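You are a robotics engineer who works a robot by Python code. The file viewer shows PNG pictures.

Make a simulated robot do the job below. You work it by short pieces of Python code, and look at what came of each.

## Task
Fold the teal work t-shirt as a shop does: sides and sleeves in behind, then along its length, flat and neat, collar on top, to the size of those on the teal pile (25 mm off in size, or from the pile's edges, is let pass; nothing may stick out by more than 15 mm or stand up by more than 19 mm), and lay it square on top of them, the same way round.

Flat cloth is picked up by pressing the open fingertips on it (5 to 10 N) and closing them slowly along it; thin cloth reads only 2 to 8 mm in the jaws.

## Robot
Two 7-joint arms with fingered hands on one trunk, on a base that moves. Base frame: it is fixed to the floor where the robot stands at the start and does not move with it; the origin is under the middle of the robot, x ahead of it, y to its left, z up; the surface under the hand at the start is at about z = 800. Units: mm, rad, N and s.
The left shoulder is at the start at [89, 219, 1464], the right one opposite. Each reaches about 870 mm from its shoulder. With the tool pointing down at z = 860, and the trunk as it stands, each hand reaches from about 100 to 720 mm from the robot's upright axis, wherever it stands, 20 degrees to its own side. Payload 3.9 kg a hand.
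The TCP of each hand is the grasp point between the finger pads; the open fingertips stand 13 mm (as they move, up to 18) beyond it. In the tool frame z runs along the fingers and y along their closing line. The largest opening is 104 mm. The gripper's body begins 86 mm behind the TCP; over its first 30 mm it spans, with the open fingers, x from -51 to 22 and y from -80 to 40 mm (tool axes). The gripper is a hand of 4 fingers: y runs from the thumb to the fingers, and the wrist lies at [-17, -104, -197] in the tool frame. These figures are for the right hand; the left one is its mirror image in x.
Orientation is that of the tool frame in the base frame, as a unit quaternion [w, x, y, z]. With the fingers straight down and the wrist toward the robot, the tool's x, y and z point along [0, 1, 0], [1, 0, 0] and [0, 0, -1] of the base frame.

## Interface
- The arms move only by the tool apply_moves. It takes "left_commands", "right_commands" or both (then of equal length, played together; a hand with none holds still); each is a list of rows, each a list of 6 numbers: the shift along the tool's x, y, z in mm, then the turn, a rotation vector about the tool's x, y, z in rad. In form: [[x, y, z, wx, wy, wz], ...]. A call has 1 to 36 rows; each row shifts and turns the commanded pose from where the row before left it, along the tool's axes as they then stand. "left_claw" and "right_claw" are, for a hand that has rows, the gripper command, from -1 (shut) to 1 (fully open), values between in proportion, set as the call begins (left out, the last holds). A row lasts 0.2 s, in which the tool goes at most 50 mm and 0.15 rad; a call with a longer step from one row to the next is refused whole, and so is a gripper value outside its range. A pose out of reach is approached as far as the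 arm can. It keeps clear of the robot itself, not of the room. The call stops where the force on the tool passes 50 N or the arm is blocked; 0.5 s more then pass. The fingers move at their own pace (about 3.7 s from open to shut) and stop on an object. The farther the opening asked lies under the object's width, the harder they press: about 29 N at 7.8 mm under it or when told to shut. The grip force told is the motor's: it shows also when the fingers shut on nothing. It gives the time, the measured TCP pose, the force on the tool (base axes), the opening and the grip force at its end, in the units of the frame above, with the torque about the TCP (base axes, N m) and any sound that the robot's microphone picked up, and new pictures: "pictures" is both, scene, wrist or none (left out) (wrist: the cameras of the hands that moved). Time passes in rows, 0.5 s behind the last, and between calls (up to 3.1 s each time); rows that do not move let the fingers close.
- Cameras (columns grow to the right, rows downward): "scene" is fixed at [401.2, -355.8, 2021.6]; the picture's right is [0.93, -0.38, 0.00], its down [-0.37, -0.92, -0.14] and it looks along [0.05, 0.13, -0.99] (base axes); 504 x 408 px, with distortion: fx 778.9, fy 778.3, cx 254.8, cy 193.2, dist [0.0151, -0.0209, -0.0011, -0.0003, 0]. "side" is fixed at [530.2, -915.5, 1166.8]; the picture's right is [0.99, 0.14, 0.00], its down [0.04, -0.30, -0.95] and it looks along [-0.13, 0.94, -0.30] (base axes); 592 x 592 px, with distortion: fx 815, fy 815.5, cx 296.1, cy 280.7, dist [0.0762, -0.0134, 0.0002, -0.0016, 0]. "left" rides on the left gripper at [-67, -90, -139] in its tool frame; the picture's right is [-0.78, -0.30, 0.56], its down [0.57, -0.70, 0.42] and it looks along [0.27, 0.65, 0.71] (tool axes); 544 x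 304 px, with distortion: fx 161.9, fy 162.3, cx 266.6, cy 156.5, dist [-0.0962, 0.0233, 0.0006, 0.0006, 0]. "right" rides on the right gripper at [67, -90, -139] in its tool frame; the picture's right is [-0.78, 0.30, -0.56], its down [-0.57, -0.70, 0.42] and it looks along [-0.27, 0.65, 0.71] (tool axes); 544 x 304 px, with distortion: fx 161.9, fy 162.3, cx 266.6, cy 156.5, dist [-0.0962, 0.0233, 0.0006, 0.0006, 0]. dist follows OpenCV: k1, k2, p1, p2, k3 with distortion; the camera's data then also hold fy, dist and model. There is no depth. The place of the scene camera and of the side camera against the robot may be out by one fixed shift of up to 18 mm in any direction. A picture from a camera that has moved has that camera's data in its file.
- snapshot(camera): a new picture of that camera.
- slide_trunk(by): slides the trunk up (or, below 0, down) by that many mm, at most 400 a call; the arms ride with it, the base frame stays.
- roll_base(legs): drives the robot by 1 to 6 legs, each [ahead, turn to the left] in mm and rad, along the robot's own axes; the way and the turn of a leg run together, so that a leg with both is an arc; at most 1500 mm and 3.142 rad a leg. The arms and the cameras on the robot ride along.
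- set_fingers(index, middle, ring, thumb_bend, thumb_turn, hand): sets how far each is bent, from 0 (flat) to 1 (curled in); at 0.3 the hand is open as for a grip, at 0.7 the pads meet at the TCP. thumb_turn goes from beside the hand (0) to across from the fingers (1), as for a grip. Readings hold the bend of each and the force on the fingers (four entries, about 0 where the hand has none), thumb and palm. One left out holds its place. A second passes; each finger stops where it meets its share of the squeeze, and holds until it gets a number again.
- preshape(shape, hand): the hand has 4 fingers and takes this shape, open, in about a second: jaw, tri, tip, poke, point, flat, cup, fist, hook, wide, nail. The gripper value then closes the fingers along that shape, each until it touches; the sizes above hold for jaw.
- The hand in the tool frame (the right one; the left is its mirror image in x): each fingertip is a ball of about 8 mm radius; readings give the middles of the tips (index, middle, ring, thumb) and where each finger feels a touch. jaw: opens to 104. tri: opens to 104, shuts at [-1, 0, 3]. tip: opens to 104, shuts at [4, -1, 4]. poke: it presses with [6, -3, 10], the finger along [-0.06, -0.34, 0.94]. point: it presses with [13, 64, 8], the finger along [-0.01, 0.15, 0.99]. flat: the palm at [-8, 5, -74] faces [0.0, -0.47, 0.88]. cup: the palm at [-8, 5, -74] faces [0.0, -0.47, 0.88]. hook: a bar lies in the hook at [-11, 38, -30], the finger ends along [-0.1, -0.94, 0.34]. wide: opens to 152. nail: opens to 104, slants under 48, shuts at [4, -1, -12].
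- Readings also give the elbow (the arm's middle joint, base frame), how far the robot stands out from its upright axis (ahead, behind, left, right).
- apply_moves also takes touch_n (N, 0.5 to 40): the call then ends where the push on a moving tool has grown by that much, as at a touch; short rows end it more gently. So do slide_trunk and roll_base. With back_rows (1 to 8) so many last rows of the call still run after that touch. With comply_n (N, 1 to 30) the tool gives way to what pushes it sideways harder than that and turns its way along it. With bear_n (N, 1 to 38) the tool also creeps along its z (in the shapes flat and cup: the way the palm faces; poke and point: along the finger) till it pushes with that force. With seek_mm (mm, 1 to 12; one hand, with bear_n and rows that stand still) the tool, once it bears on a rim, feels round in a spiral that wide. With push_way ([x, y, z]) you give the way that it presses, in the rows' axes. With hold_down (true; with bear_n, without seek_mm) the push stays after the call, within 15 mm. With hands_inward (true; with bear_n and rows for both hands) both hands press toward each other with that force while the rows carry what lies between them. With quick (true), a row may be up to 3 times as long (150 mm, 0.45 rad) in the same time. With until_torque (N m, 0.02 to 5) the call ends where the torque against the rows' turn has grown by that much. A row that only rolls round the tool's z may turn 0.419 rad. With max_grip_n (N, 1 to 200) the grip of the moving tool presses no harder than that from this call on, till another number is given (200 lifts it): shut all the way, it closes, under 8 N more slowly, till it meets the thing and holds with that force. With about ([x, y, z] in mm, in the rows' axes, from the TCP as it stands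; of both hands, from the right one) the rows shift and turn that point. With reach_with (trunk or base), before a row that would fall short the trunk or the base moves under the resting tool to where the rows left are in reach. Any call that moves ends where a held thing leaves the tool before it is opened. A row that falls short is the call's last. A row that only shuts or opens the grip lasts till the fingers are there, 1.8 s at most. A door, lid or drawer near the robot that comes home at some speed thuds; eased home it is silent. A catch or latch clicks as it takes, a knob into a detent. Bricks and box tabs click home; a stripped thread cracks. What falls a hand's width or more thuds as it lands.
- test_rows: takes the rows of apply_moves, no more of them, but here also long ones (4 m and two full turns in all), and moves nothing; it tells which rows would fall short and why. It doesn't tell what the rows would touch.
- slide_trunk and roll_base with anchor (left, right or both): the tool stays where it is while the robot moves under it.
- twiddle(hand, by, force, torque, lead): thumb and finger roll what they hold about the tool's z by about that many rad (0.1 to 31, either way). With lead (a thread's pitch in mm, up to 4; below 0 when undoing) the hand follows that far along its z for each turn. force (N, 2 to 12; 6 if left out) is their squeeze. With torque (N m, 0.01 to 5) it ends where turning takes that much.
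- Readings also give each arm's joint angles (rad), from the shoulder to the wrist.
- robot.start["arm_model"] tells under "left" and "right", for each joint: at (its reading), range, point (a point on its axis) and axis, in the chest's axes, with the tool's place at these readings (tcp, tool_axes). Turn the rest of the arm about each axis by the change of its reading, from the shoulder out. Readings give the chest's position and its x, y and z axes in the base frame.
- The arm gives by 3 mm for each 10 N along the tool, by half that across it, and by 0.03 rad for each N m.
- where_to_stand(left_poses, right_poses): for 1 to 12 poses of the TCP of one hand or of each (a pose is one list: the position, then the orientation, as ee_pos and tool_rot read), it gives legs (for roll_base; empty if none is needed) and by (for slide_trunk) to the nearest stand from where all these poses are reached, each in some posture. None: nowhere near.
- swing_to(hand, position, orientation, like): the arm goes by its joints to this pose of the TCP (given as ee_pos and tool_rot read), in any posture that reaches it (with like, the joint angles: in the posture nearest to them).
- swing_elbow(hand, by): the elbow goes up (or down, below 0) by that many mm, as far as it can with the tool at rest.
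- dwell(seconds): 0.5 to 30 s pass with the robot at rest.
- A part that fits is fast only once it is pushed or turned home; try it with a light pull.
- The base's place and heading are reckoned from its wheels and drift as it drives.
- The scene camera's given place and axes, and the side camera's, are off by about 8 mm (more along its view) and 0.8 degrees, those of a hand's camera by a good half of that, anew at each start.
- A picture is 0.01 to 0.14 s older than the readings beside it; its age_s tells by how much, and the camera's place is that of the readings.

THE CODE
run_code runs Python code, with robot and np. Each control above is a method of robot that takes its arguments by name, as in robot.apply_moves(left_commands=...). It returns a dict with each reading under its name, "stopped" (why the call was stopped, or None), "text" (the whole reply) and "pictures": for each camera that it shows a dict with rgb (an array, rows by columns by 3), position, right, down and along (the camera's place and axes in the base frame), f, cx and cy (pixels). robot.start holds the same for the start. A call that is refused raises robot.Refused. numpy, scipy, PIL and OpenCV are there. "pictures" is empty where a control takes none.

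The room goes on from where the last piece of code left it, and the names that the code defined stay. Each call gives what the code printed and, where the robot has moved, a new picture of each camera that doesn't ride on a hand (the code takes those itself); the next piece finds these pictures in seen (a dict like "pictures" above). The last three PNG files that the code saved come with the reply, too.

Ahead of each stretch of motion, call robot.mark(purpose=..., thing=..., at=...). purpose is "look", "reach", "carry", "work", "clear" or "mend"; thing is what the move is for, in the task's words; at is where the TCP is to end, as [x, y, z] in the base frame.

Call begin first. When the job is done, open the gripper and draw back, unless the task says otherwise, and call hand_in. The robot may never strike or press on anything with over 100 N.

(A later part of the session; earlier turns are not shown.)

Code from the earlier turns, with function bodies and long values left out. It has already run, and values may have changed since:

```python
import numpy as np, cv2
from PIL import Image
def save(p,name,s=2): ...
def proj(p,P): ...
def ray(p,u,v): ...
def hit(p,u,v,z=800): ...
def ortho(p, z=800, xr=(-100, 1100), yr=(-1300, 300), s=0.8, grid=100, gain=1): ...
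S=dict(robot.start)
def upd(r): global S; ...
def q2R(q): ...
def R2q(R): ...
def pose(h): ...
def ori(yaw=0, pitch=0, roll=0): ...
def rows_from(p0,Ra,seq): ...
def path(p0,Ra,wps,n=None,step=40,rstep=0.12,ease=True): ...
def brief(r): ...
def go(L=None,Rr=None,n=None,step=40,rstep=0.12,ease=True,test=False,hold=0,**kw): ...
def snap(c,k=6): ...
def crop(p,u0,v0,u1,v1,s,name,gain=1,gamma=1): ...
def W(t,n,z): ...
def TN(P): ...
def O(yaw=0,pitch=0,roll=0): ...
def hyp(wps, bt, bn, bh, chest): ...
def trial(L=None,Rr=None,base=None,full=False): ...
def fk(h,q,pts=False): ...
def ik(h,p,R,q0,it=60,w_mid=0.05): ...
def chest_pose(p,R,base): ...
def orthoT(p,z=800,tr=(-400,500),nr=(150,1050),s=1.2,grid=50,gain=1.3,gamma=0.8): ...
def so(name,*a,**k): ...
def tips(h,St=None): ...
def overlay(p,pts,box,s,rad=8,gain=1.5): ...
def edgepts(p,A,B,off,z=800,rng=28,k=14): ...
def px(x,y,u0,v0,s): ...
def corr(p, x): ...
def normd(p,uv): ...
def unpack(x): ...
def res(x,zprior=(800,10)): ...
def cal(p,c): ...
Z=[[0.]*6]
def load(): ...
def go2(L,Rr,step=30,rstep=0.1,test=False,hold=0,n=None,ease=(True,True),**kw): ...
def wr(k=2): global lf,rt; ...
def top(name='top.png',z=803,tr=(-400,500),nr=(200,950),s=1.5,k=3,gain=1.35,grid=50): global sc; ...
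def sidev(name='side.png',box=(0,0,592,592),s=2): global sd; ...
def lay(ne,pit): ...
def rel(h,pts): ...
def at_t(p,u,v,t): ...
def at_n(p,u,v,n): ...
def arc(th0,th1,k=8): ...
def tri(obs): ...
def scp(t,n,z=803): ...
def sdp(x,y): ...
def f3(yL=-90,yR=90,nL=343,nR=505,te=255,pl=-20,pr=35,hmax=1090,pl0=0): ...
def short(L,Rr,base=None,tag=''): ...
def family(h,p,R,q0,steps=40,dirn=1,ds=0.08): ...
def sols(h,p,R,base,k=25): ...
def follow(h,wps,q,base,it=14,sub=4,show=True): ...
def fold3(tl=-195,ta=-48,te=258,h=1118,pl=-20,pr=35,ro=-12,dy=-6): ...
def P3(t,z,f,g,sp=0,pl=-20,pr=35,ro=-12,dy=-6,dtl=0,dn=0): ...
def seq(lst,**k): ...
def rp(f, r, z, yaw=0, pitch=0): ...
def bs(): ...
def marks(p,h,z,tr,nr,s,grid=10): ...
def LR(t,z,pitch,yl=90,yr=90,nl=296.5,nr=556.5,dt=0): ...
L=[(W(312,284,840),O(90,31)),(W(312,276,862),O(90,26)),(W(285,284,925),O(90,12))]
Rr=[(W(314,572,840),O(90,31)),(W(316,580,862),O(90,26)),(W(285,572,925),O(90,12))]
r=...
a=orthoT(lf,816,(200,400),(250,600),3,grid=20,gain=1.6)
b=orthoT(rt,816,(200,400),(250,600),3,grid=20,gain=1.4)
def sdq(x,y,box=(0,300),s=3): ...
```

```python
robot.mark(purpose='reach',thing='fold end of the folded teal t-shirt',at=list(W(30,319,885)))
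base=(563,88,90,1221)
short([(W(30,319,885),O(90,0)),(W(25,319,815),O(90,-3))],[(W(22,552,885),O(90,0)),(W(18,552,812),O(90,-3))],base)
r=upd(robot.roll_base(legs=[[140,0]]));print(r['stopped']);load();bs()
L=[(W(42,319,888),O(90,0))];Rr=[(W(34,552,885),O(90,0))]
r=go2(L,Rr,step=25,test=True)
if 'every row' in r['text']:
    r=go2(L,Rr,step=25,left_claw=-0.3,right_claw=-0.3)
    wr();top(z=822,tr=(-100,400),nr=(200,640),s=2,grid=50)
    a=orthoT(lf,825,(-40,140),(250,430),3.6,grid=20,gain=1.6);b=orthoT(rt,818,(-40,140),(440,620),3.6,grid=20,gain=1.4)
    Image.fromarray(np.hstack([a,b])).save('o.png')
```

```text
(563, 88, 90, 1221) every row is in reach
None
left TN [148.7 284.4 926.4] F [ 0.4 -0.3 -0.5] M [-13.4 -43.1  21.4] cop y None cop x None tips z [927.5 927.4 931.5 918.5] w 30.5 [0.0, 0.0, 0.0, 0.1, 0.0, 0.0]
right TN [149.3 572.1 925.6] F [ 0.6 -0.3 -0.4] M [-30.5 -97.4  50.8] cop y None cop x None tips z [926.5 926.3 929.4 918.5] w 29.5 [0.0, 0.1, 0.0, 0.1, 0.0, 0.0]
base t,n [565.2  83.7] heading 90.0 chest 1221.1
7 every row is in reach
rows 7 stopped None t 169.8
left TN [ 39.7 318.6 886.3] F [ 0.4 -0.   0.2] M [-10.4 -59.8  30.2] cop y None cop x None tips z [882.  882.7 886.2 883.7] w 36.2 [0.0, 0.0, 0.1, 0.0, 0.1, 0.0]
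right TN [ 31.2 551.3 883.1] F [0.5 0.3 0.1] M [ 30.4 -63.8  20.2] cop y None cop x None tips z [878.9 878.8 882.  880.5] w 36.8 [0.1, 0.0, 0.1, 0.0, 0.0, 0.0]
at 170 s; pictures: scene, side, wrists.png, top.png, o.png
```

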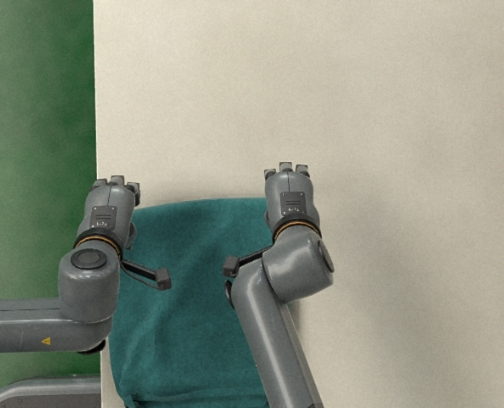

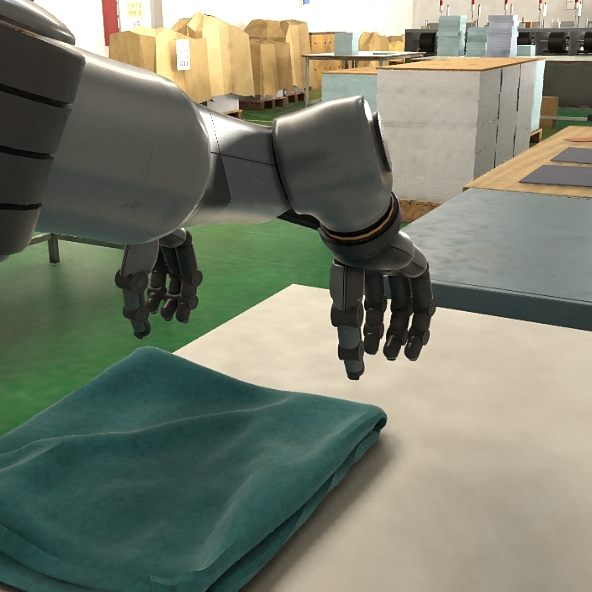

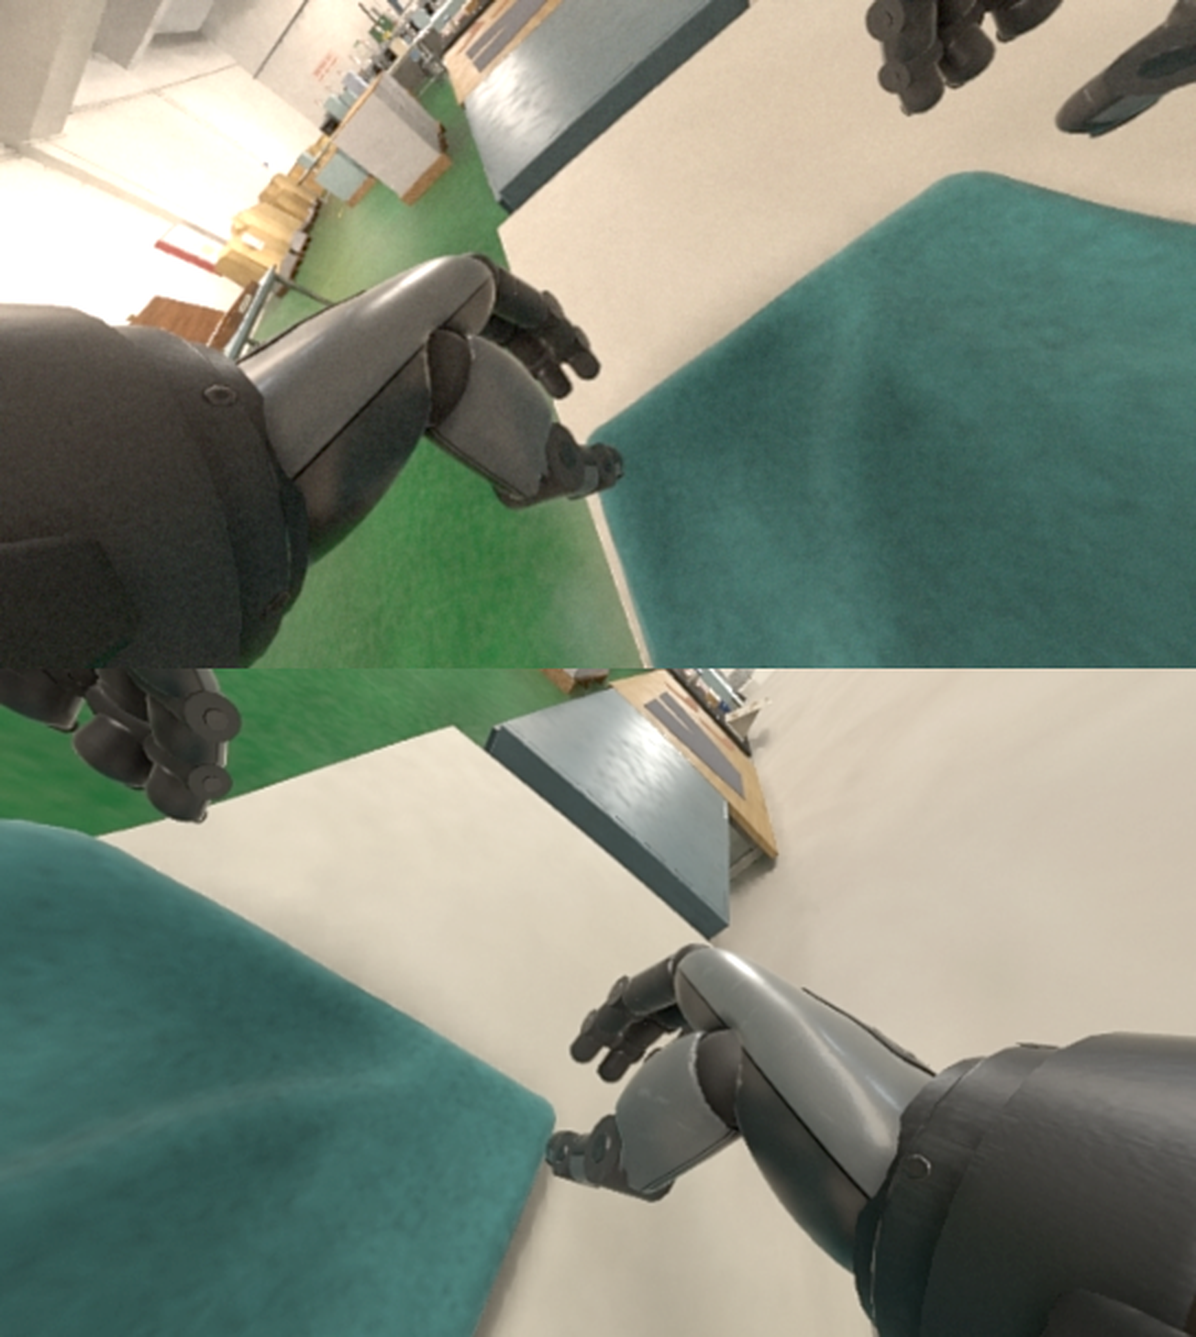

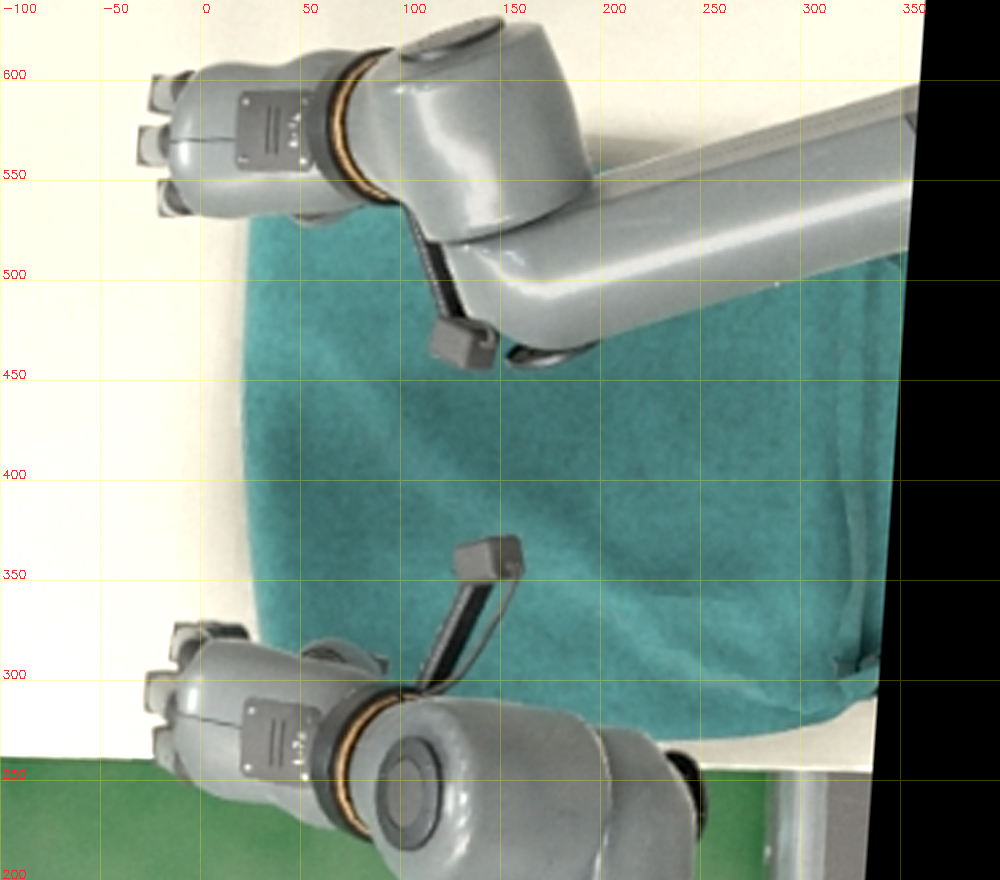

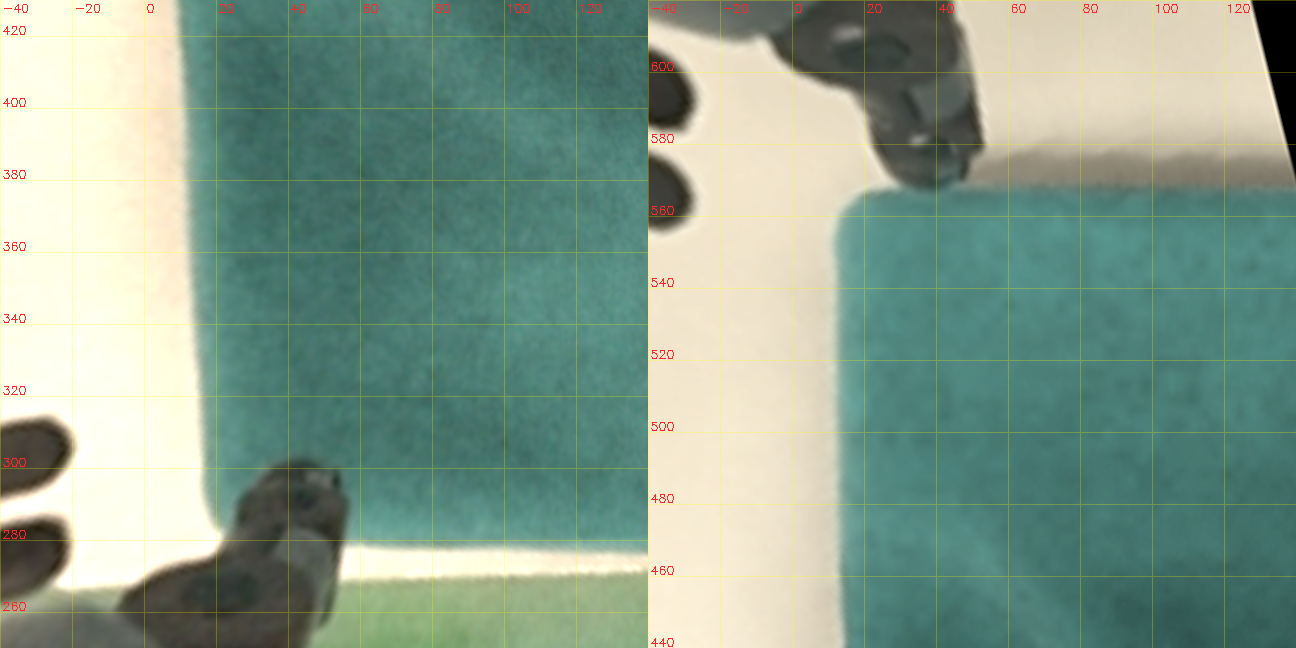

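```python
robot.mark(purpose='reach',thing='fold end of the folded teal t-shirt',at=list(W(27,309,816)))
L=[(W(28,310,862),O(90,-2)),(W(27,309,826),O(90,-3))];Rr=[(W(26,545,858),O(90,-2)),(W(25,544,823),O(90,-3))]
r=go2(L,Rr,step=20,test=True)
if 'every row' in r['text']:
    r=go2(L,Rr,step=20)
    r=upd(robot.apply_moves(left_commands=[[0,0,2,0,0,0]]*2+Z*6,right_commands=[[0,0,2,0,0,0]]*2+Z*6,bear_n=7));print(r['stopped']);load()
    wr();sidev('side.png',(60,280,460,520),3)
```

```text
6 every row is in reach
rows 6 stopped None t 171.4
left TN [ 27.  309.1 826.7] F [ 0.4 -0.1 -0.7] M [  8.6 -34.   21.7] cop y None cop x None tips z [821.2 822.  825.5 825.3] w 36.2 [0.1, 0.0, 0.1, 0.0, 0.1, 0.1]
right TN [ 25.6 544.5 823.5] F [ 0.2 -0.3 -0.1] M [-28.9 -21.   11. ] cop y None cop x None tips z [818.1 818.  821.2 822.2] w 36.8 [0.0, 0.0, 0.0, 0.0, 0.0, 0.1]
None
left TN [ 28.  308.3 819. ] F [ 1.4  0.5 -7.4] M [215.2   9.9  49.9] cop y -29.0 cop x 1.3 tips z [813.5 814.3 817.8 815.9] w 35.5 [0.1, 0.1, 0.0, 0.0, 0.0, 0.0]
right TN [ 25.5 543.6 815.5] F [ 0.2 -1.  -6.8] M [185.1 -75.4  23.7] cop y -27.4 cop x -11.2 tips z [810.1 810.  813.2 814.2] w 37.0 [0.1, 0.0, 0.0, 0.1, 0.0, 0.1]
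at 173 s; pictures: scene, side, wrists.png, side.png
```

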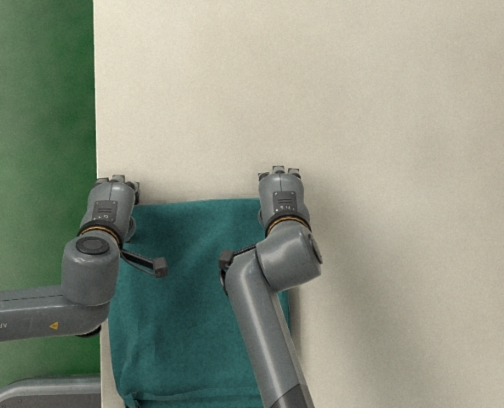

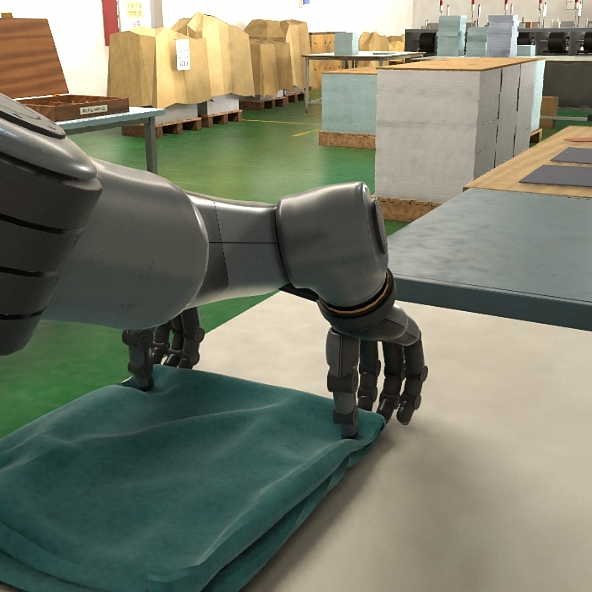

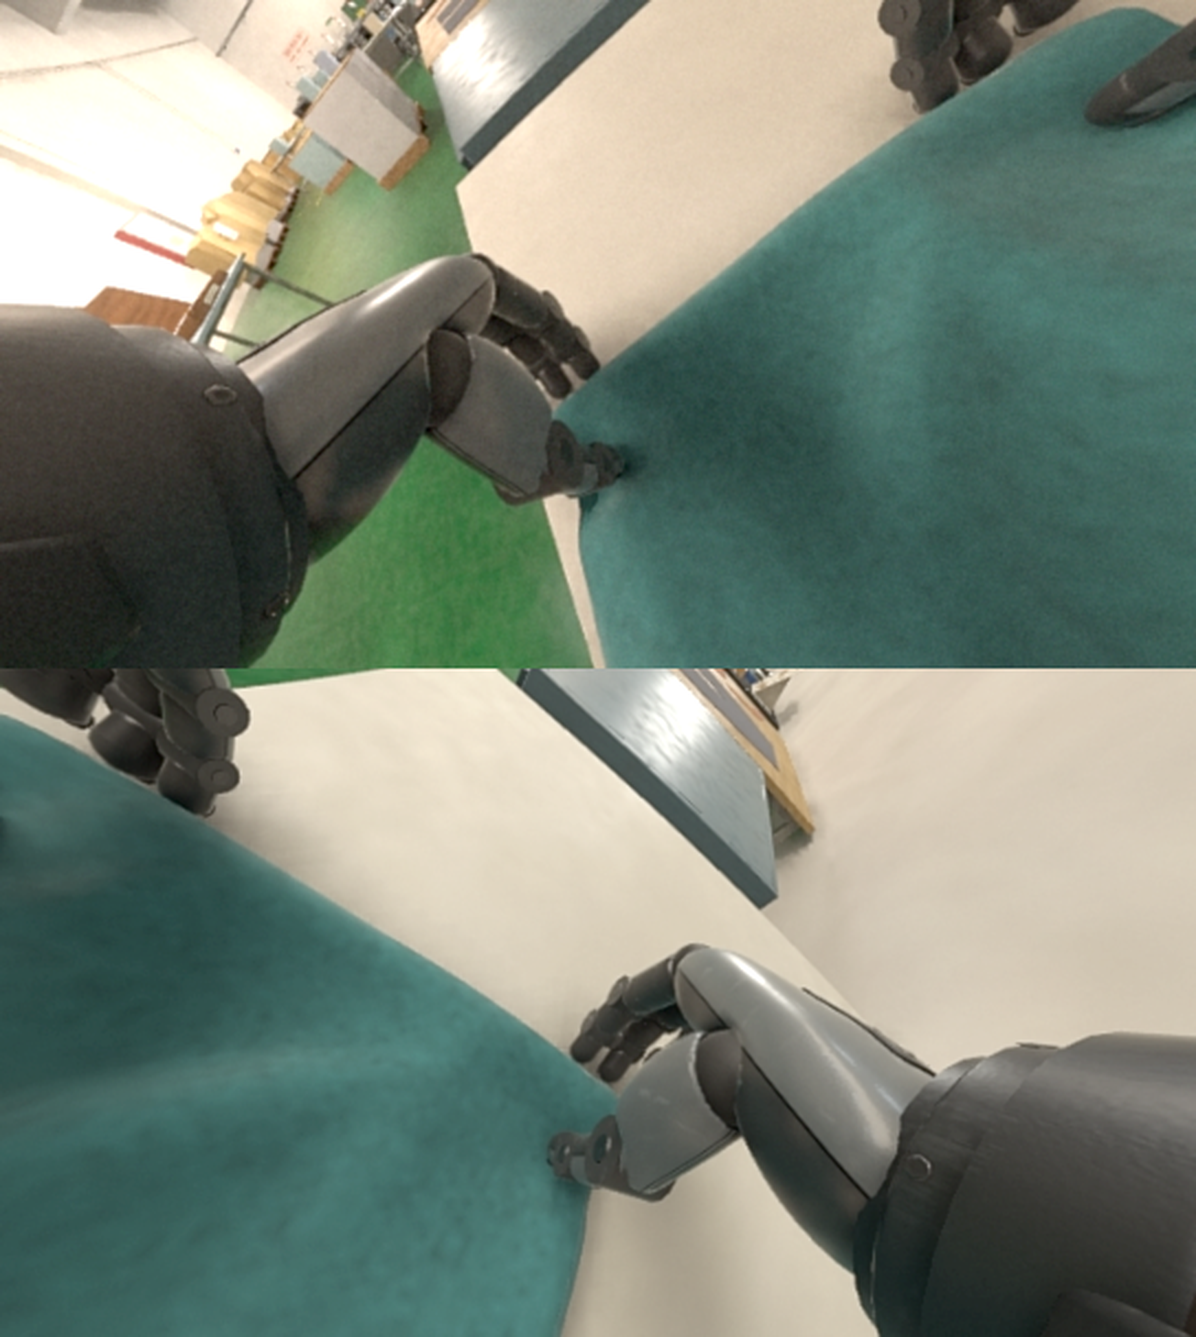

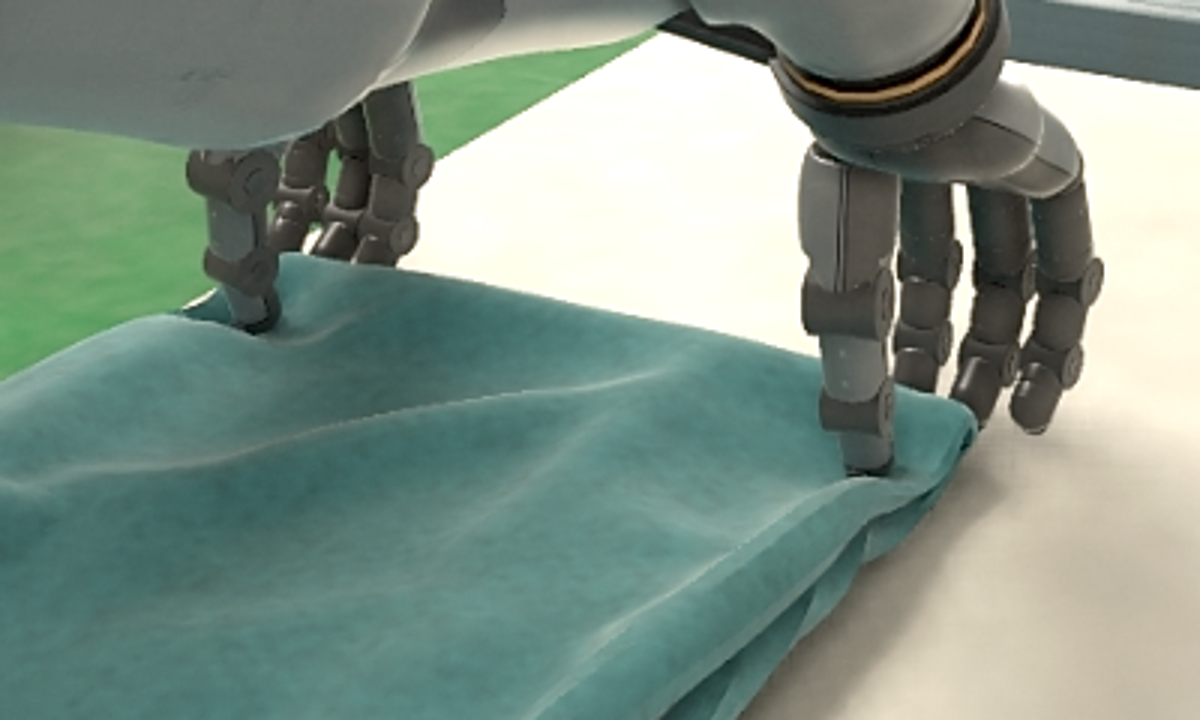

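```python
r=upd(robot.apply_moves(left_commands=Z*9,right_commands=Z*9,left_claw=-1,right_claw=-1,bear_n=7));print(r['stopped']);load()
wr();sidev('side.png',(60,280,460,520),3)
```

```text
None
left TN [ 27.9 309.2 819.4] F [-0.2  0.3 -7.5] M [100.1 -47.1  -7.8] cop y -13.3 cop x -6.3 tips z [814.9 814.2 819.6 817.2] w 0.0 [0.1, 0.1, 0.0, 0.1, 0.0, 0.0]
right TN [ 25.4 543.7 815.9] F [ 1.3 -1.2 -7.1] M [ 90.8 -40.5  52.1] cop y -12.7 cop x -5.7 tips z [813.  811.4 814.7 813.3] w 0.0 [0.0, 0.0, 0.0, 0.0, 0.0, 0.1]
at 177 s; pictures: scene, side, wrists.png, side.png
```

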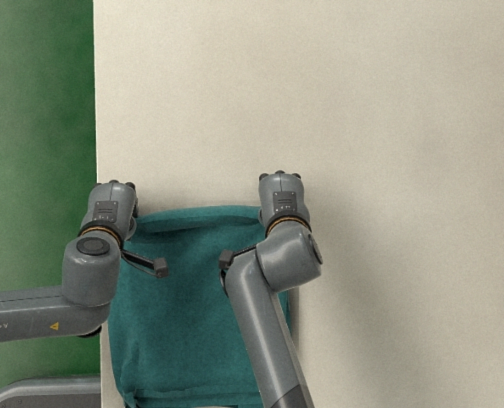

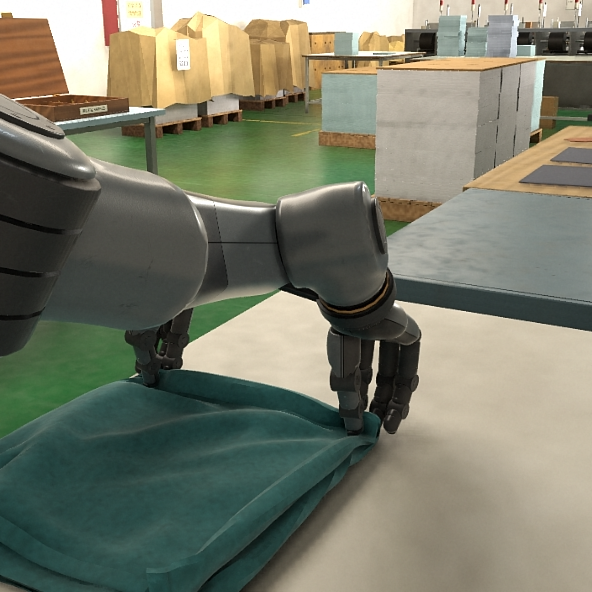

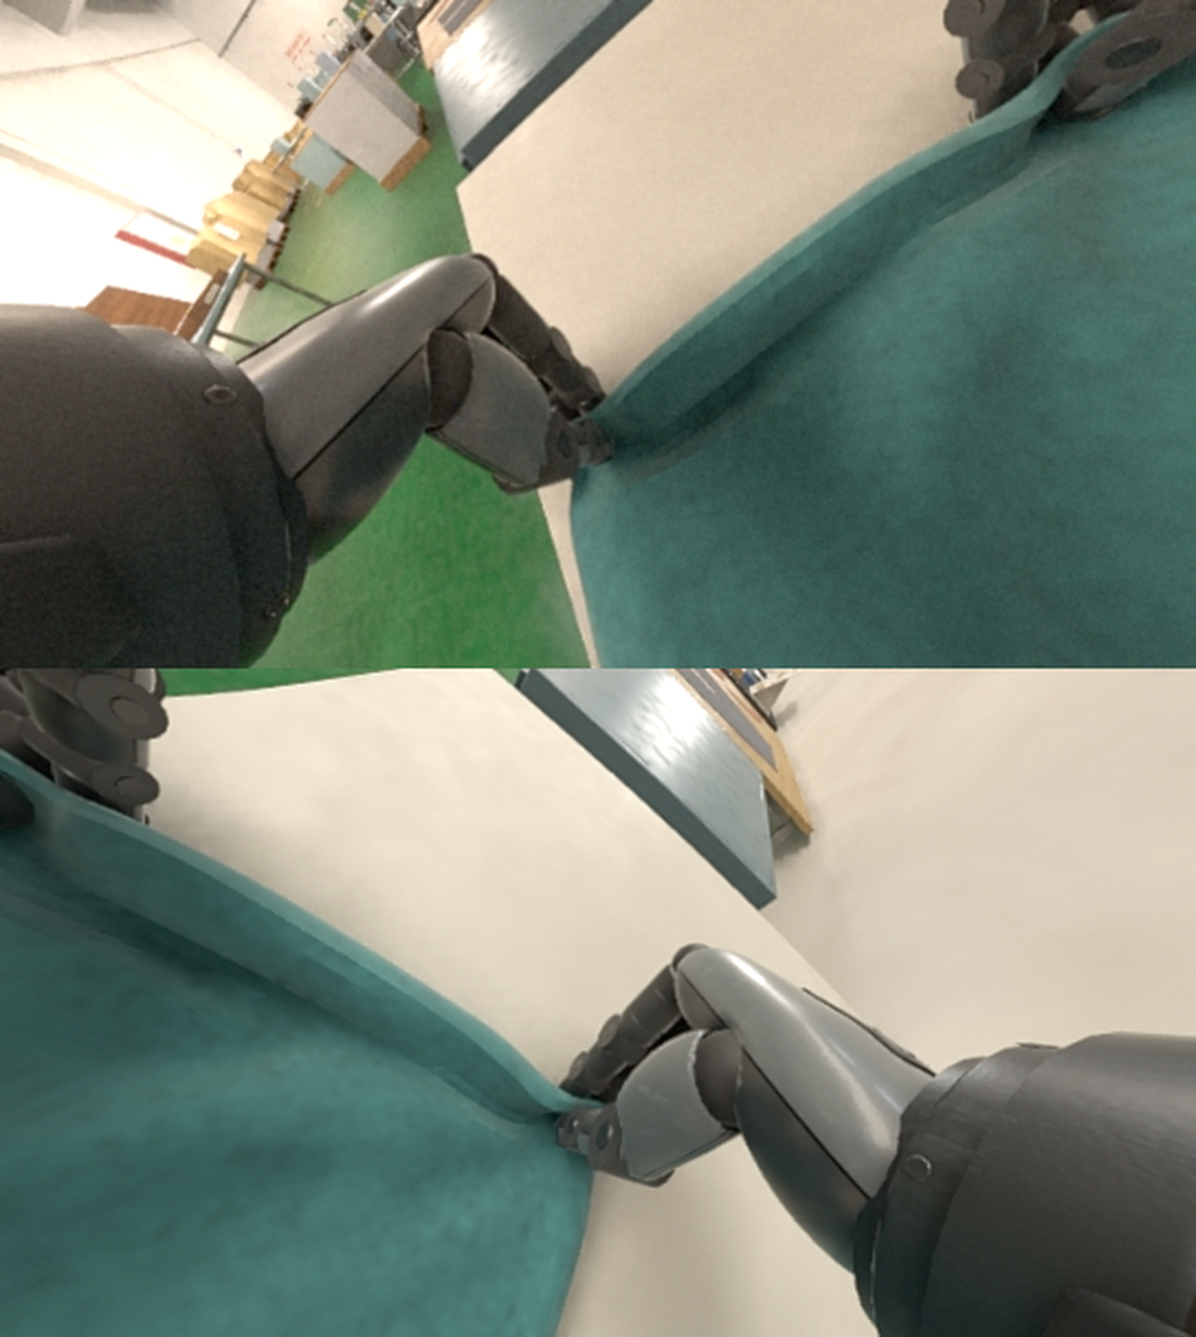

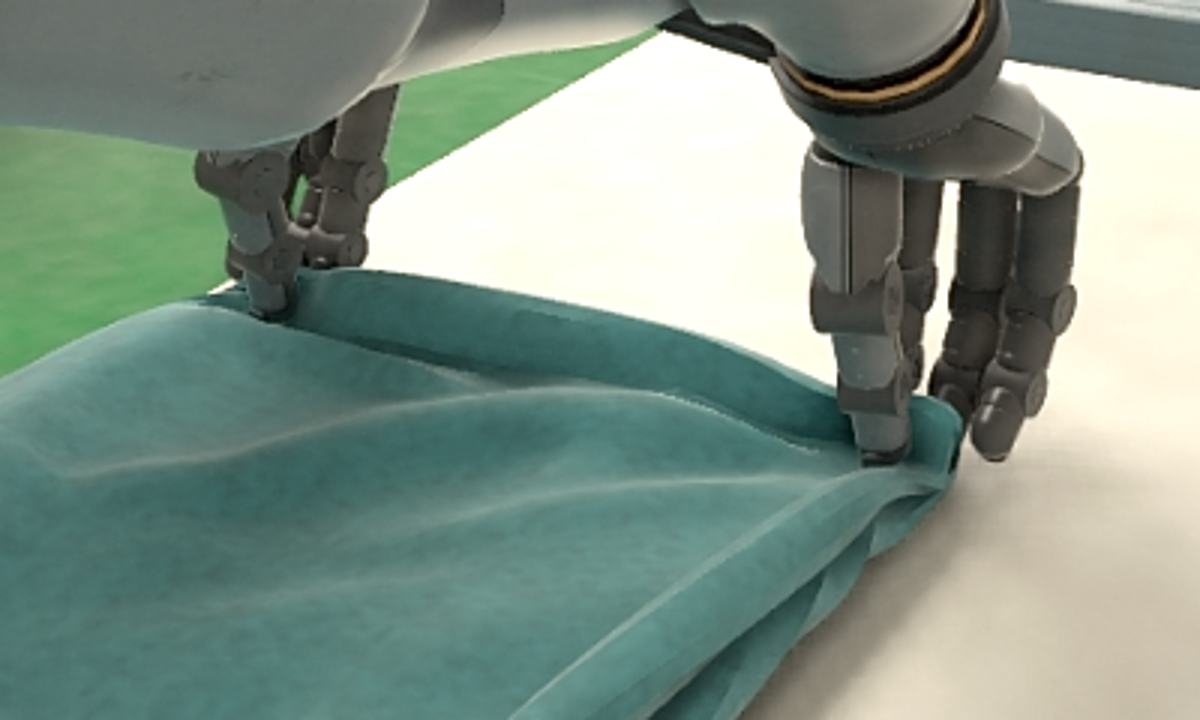

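```python
robot.mark(purpose='carry',thing='folded teal t-shirt',at=list(W(165,308,1050)))
L=[(W(31,309,840),O(90,-1)),(W(90,308,920),O(90,3)),(W(160,307.5,1050),O(90,5))]
Rr=[(W(29,544,837),O(90,-1)),(W(89,545,918),O(90,3)),(W(160,545.5,1049),O(90,5))]
r=go2(L,Rr,step=22,test=True)
if 'every row' in r['text']:
    r=go2(L,Rr,step=22)
    wr();sidev('side.png',(0,100,460,592),2);top(z=810,tr=(-100,400),nr=(200,640),s=2,grid=50)
    for h in('left','right'):print(S[h+'_joint angles'],TN(S[h+'_elbow']))
```

```text
15 every row is in reach
rows 15 stopped None t 180.6
left TN [ 158.2  308.4 1046.4] F [-1.1  0.1  0.7] M [  2.4 -54.4   5.5] cop y None cop x None tips z [1042.2 1041.5 1046.6 1041.9] w 0.0 [0.0, 0.0, 0.0, 0.0, 0.0, 0.0]
right TN [ 159.8  546.  1044.3] F [2.2 0.  1. ] M [-39.4 -87.6  73.3] cop y -39.1 cop x 87.0 tips z [1040.3 1038.2 1043.2 1039.7] w 0.0 [0.0, 0.0, 0.0, 0.0, 0.0, 0.0]
[1.744, 0.152, -1.447, 1.857, 0.984, -1.698, 2.066] [ 198.6  -48.4 1272. ]
[-0.857, 1.157, 0.841, 2.375, 1.246, -1.021, 0.312] [ 627.1  565.9 1174.1]
at 181 s; pictures: scene, side, wrists.png, side.png, top.png
```

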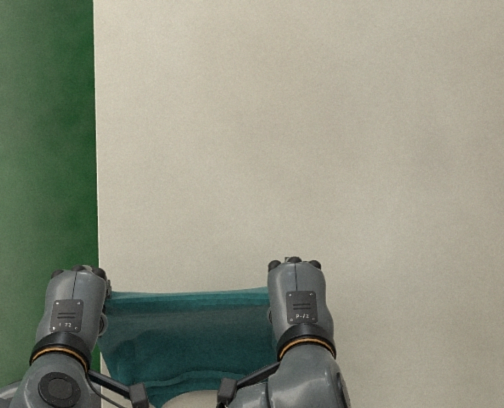

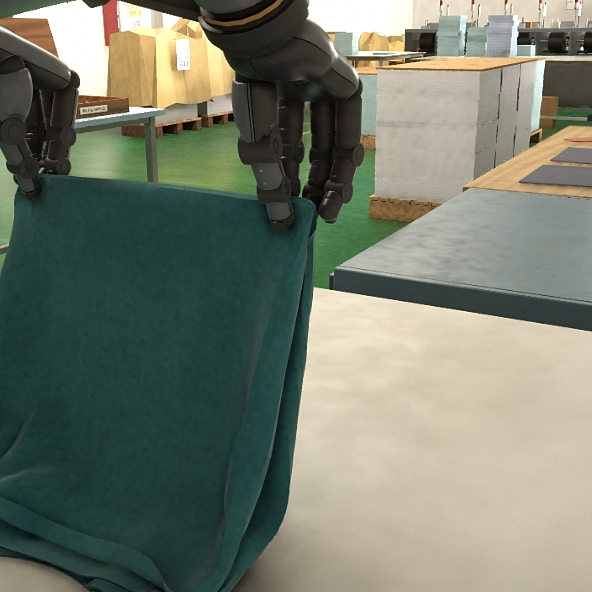

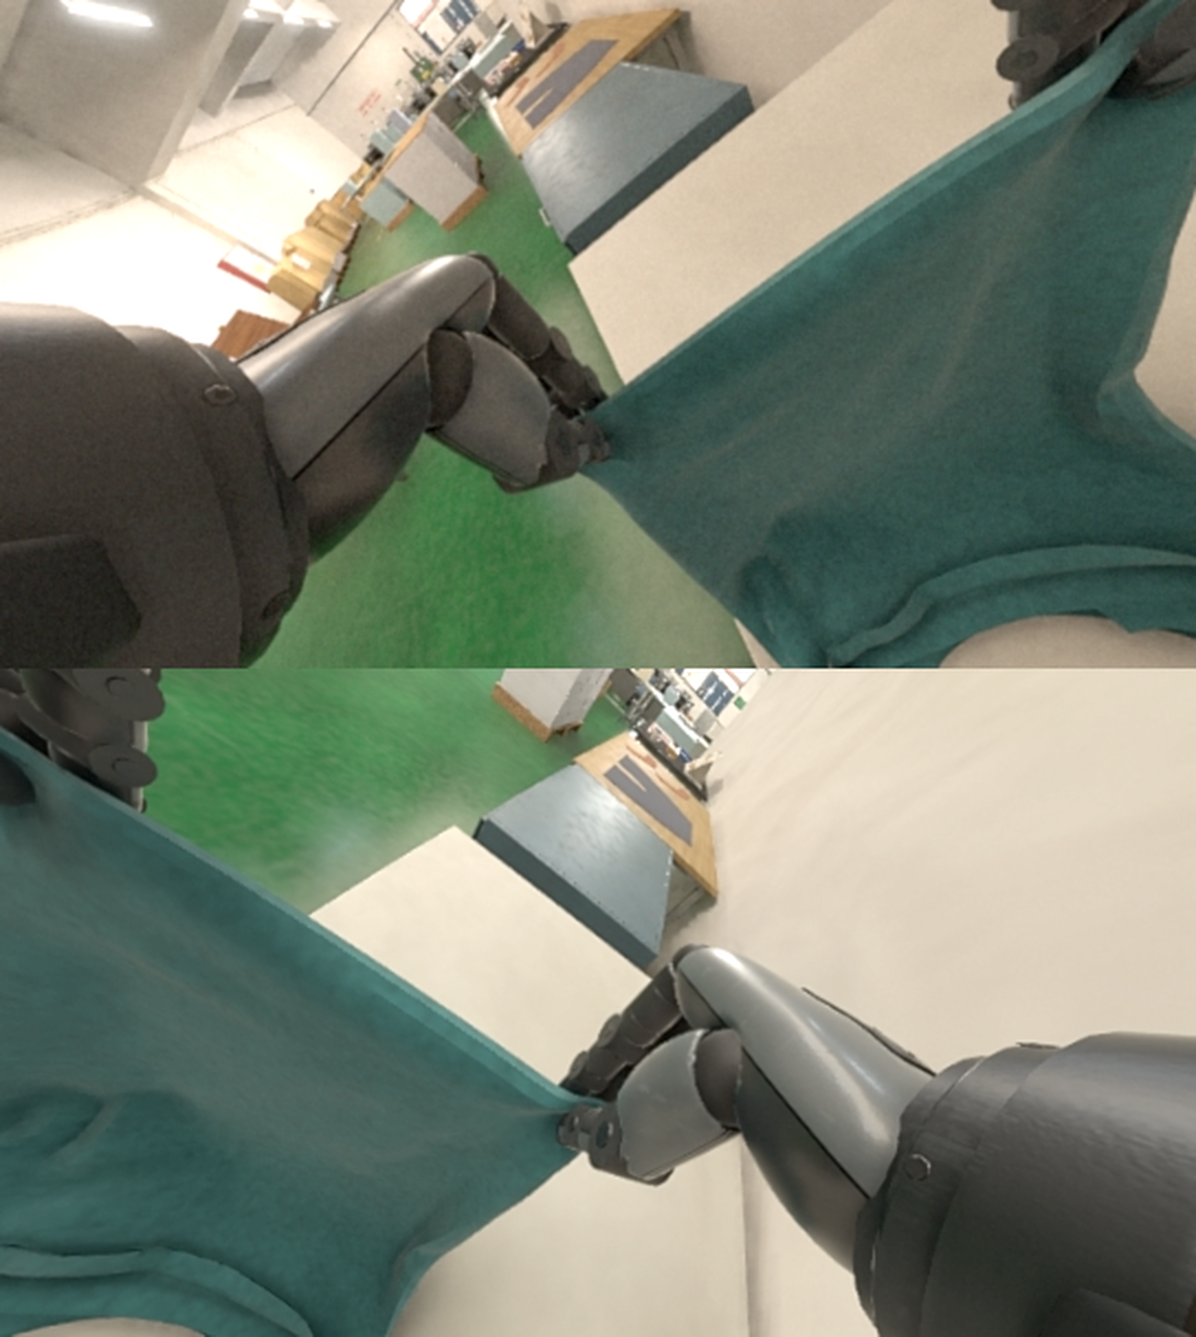

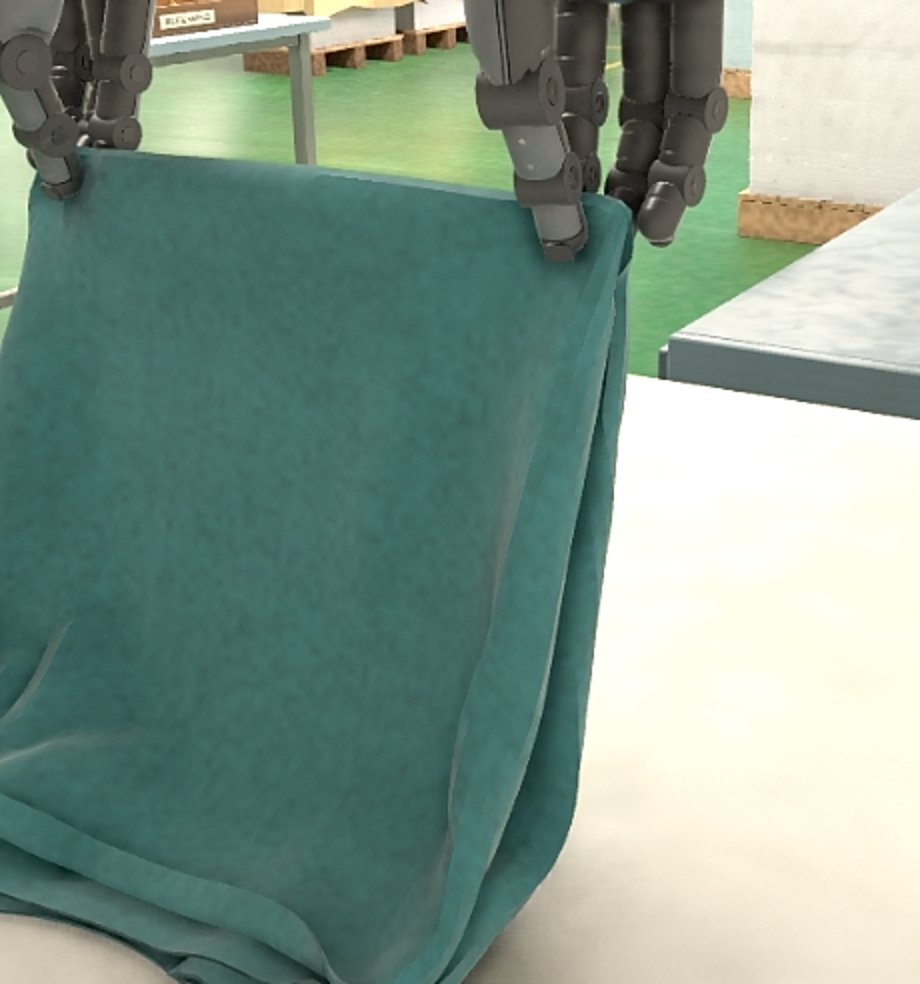

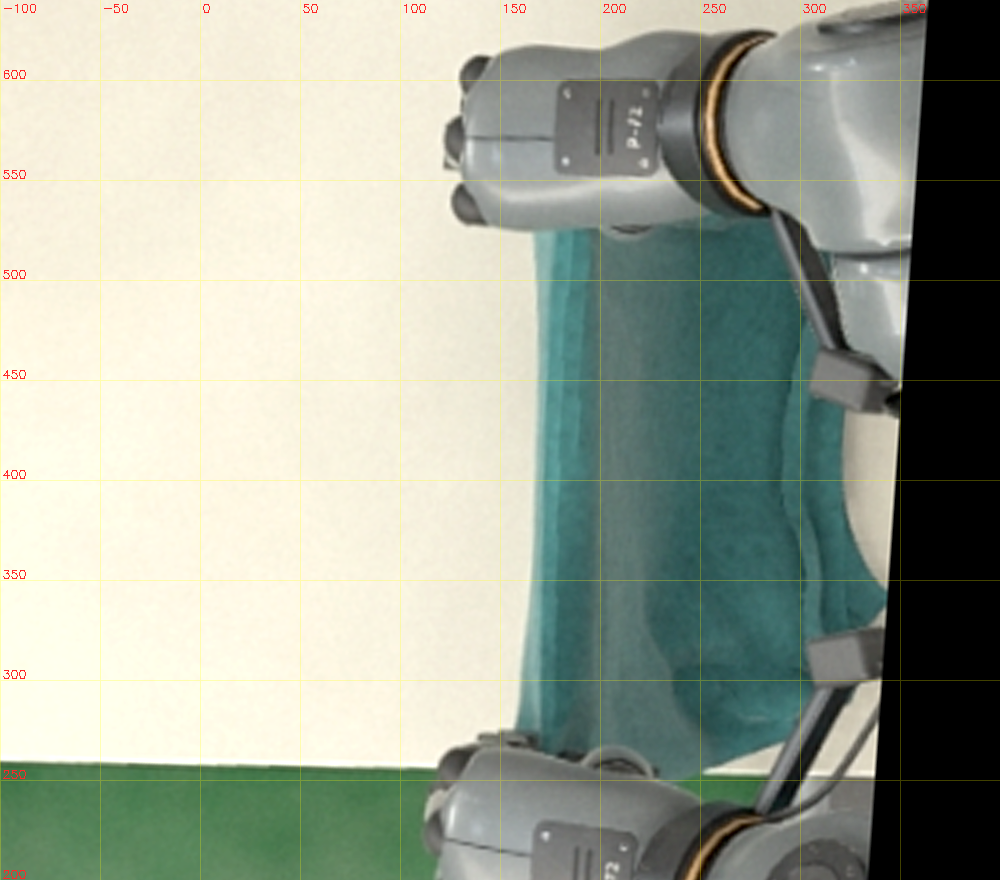

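```python
robot.mark(purpose='carry',thing='folded teal t-shirt',at=list(W(160,308,1240)))
r=upd(robot.slide_trunk(by=190));print(r['stopped']);load();bs()
wr();sidev('side.png',(0,0,460,520),2);top(z=1000,tr=(0,360),nr=(200,640),s=2.4,grid=50)
```

```text
None
left TN [ 158.2  308.7 1235.9] F [-0.8  0.   0.7] M [-10.4 -61.4  14.9] cop y None cop x None tips z [1231.7 1231.  1236.1 1231.4] w 0.0 [0.0, 0.0, 0.0, 0.0, 0.0, 0.0]
right TN [ 159.1  546.6 1233.5] F [ 2. -0.  1.] M [-42.7 -96.9  72.7] cop y -42.6 cop x 96.8 tips z [1229.5 1227.4 1232.4 1229. ] w 0.0 [0.1, 0.1, 0.0, 0.1, 0.1, 0.1]
base t,n [565.2  83.7] heading 90.0 chest 1409.8
at 185 s; pictures: scene, side, wrists.png, side.png, top.png
```

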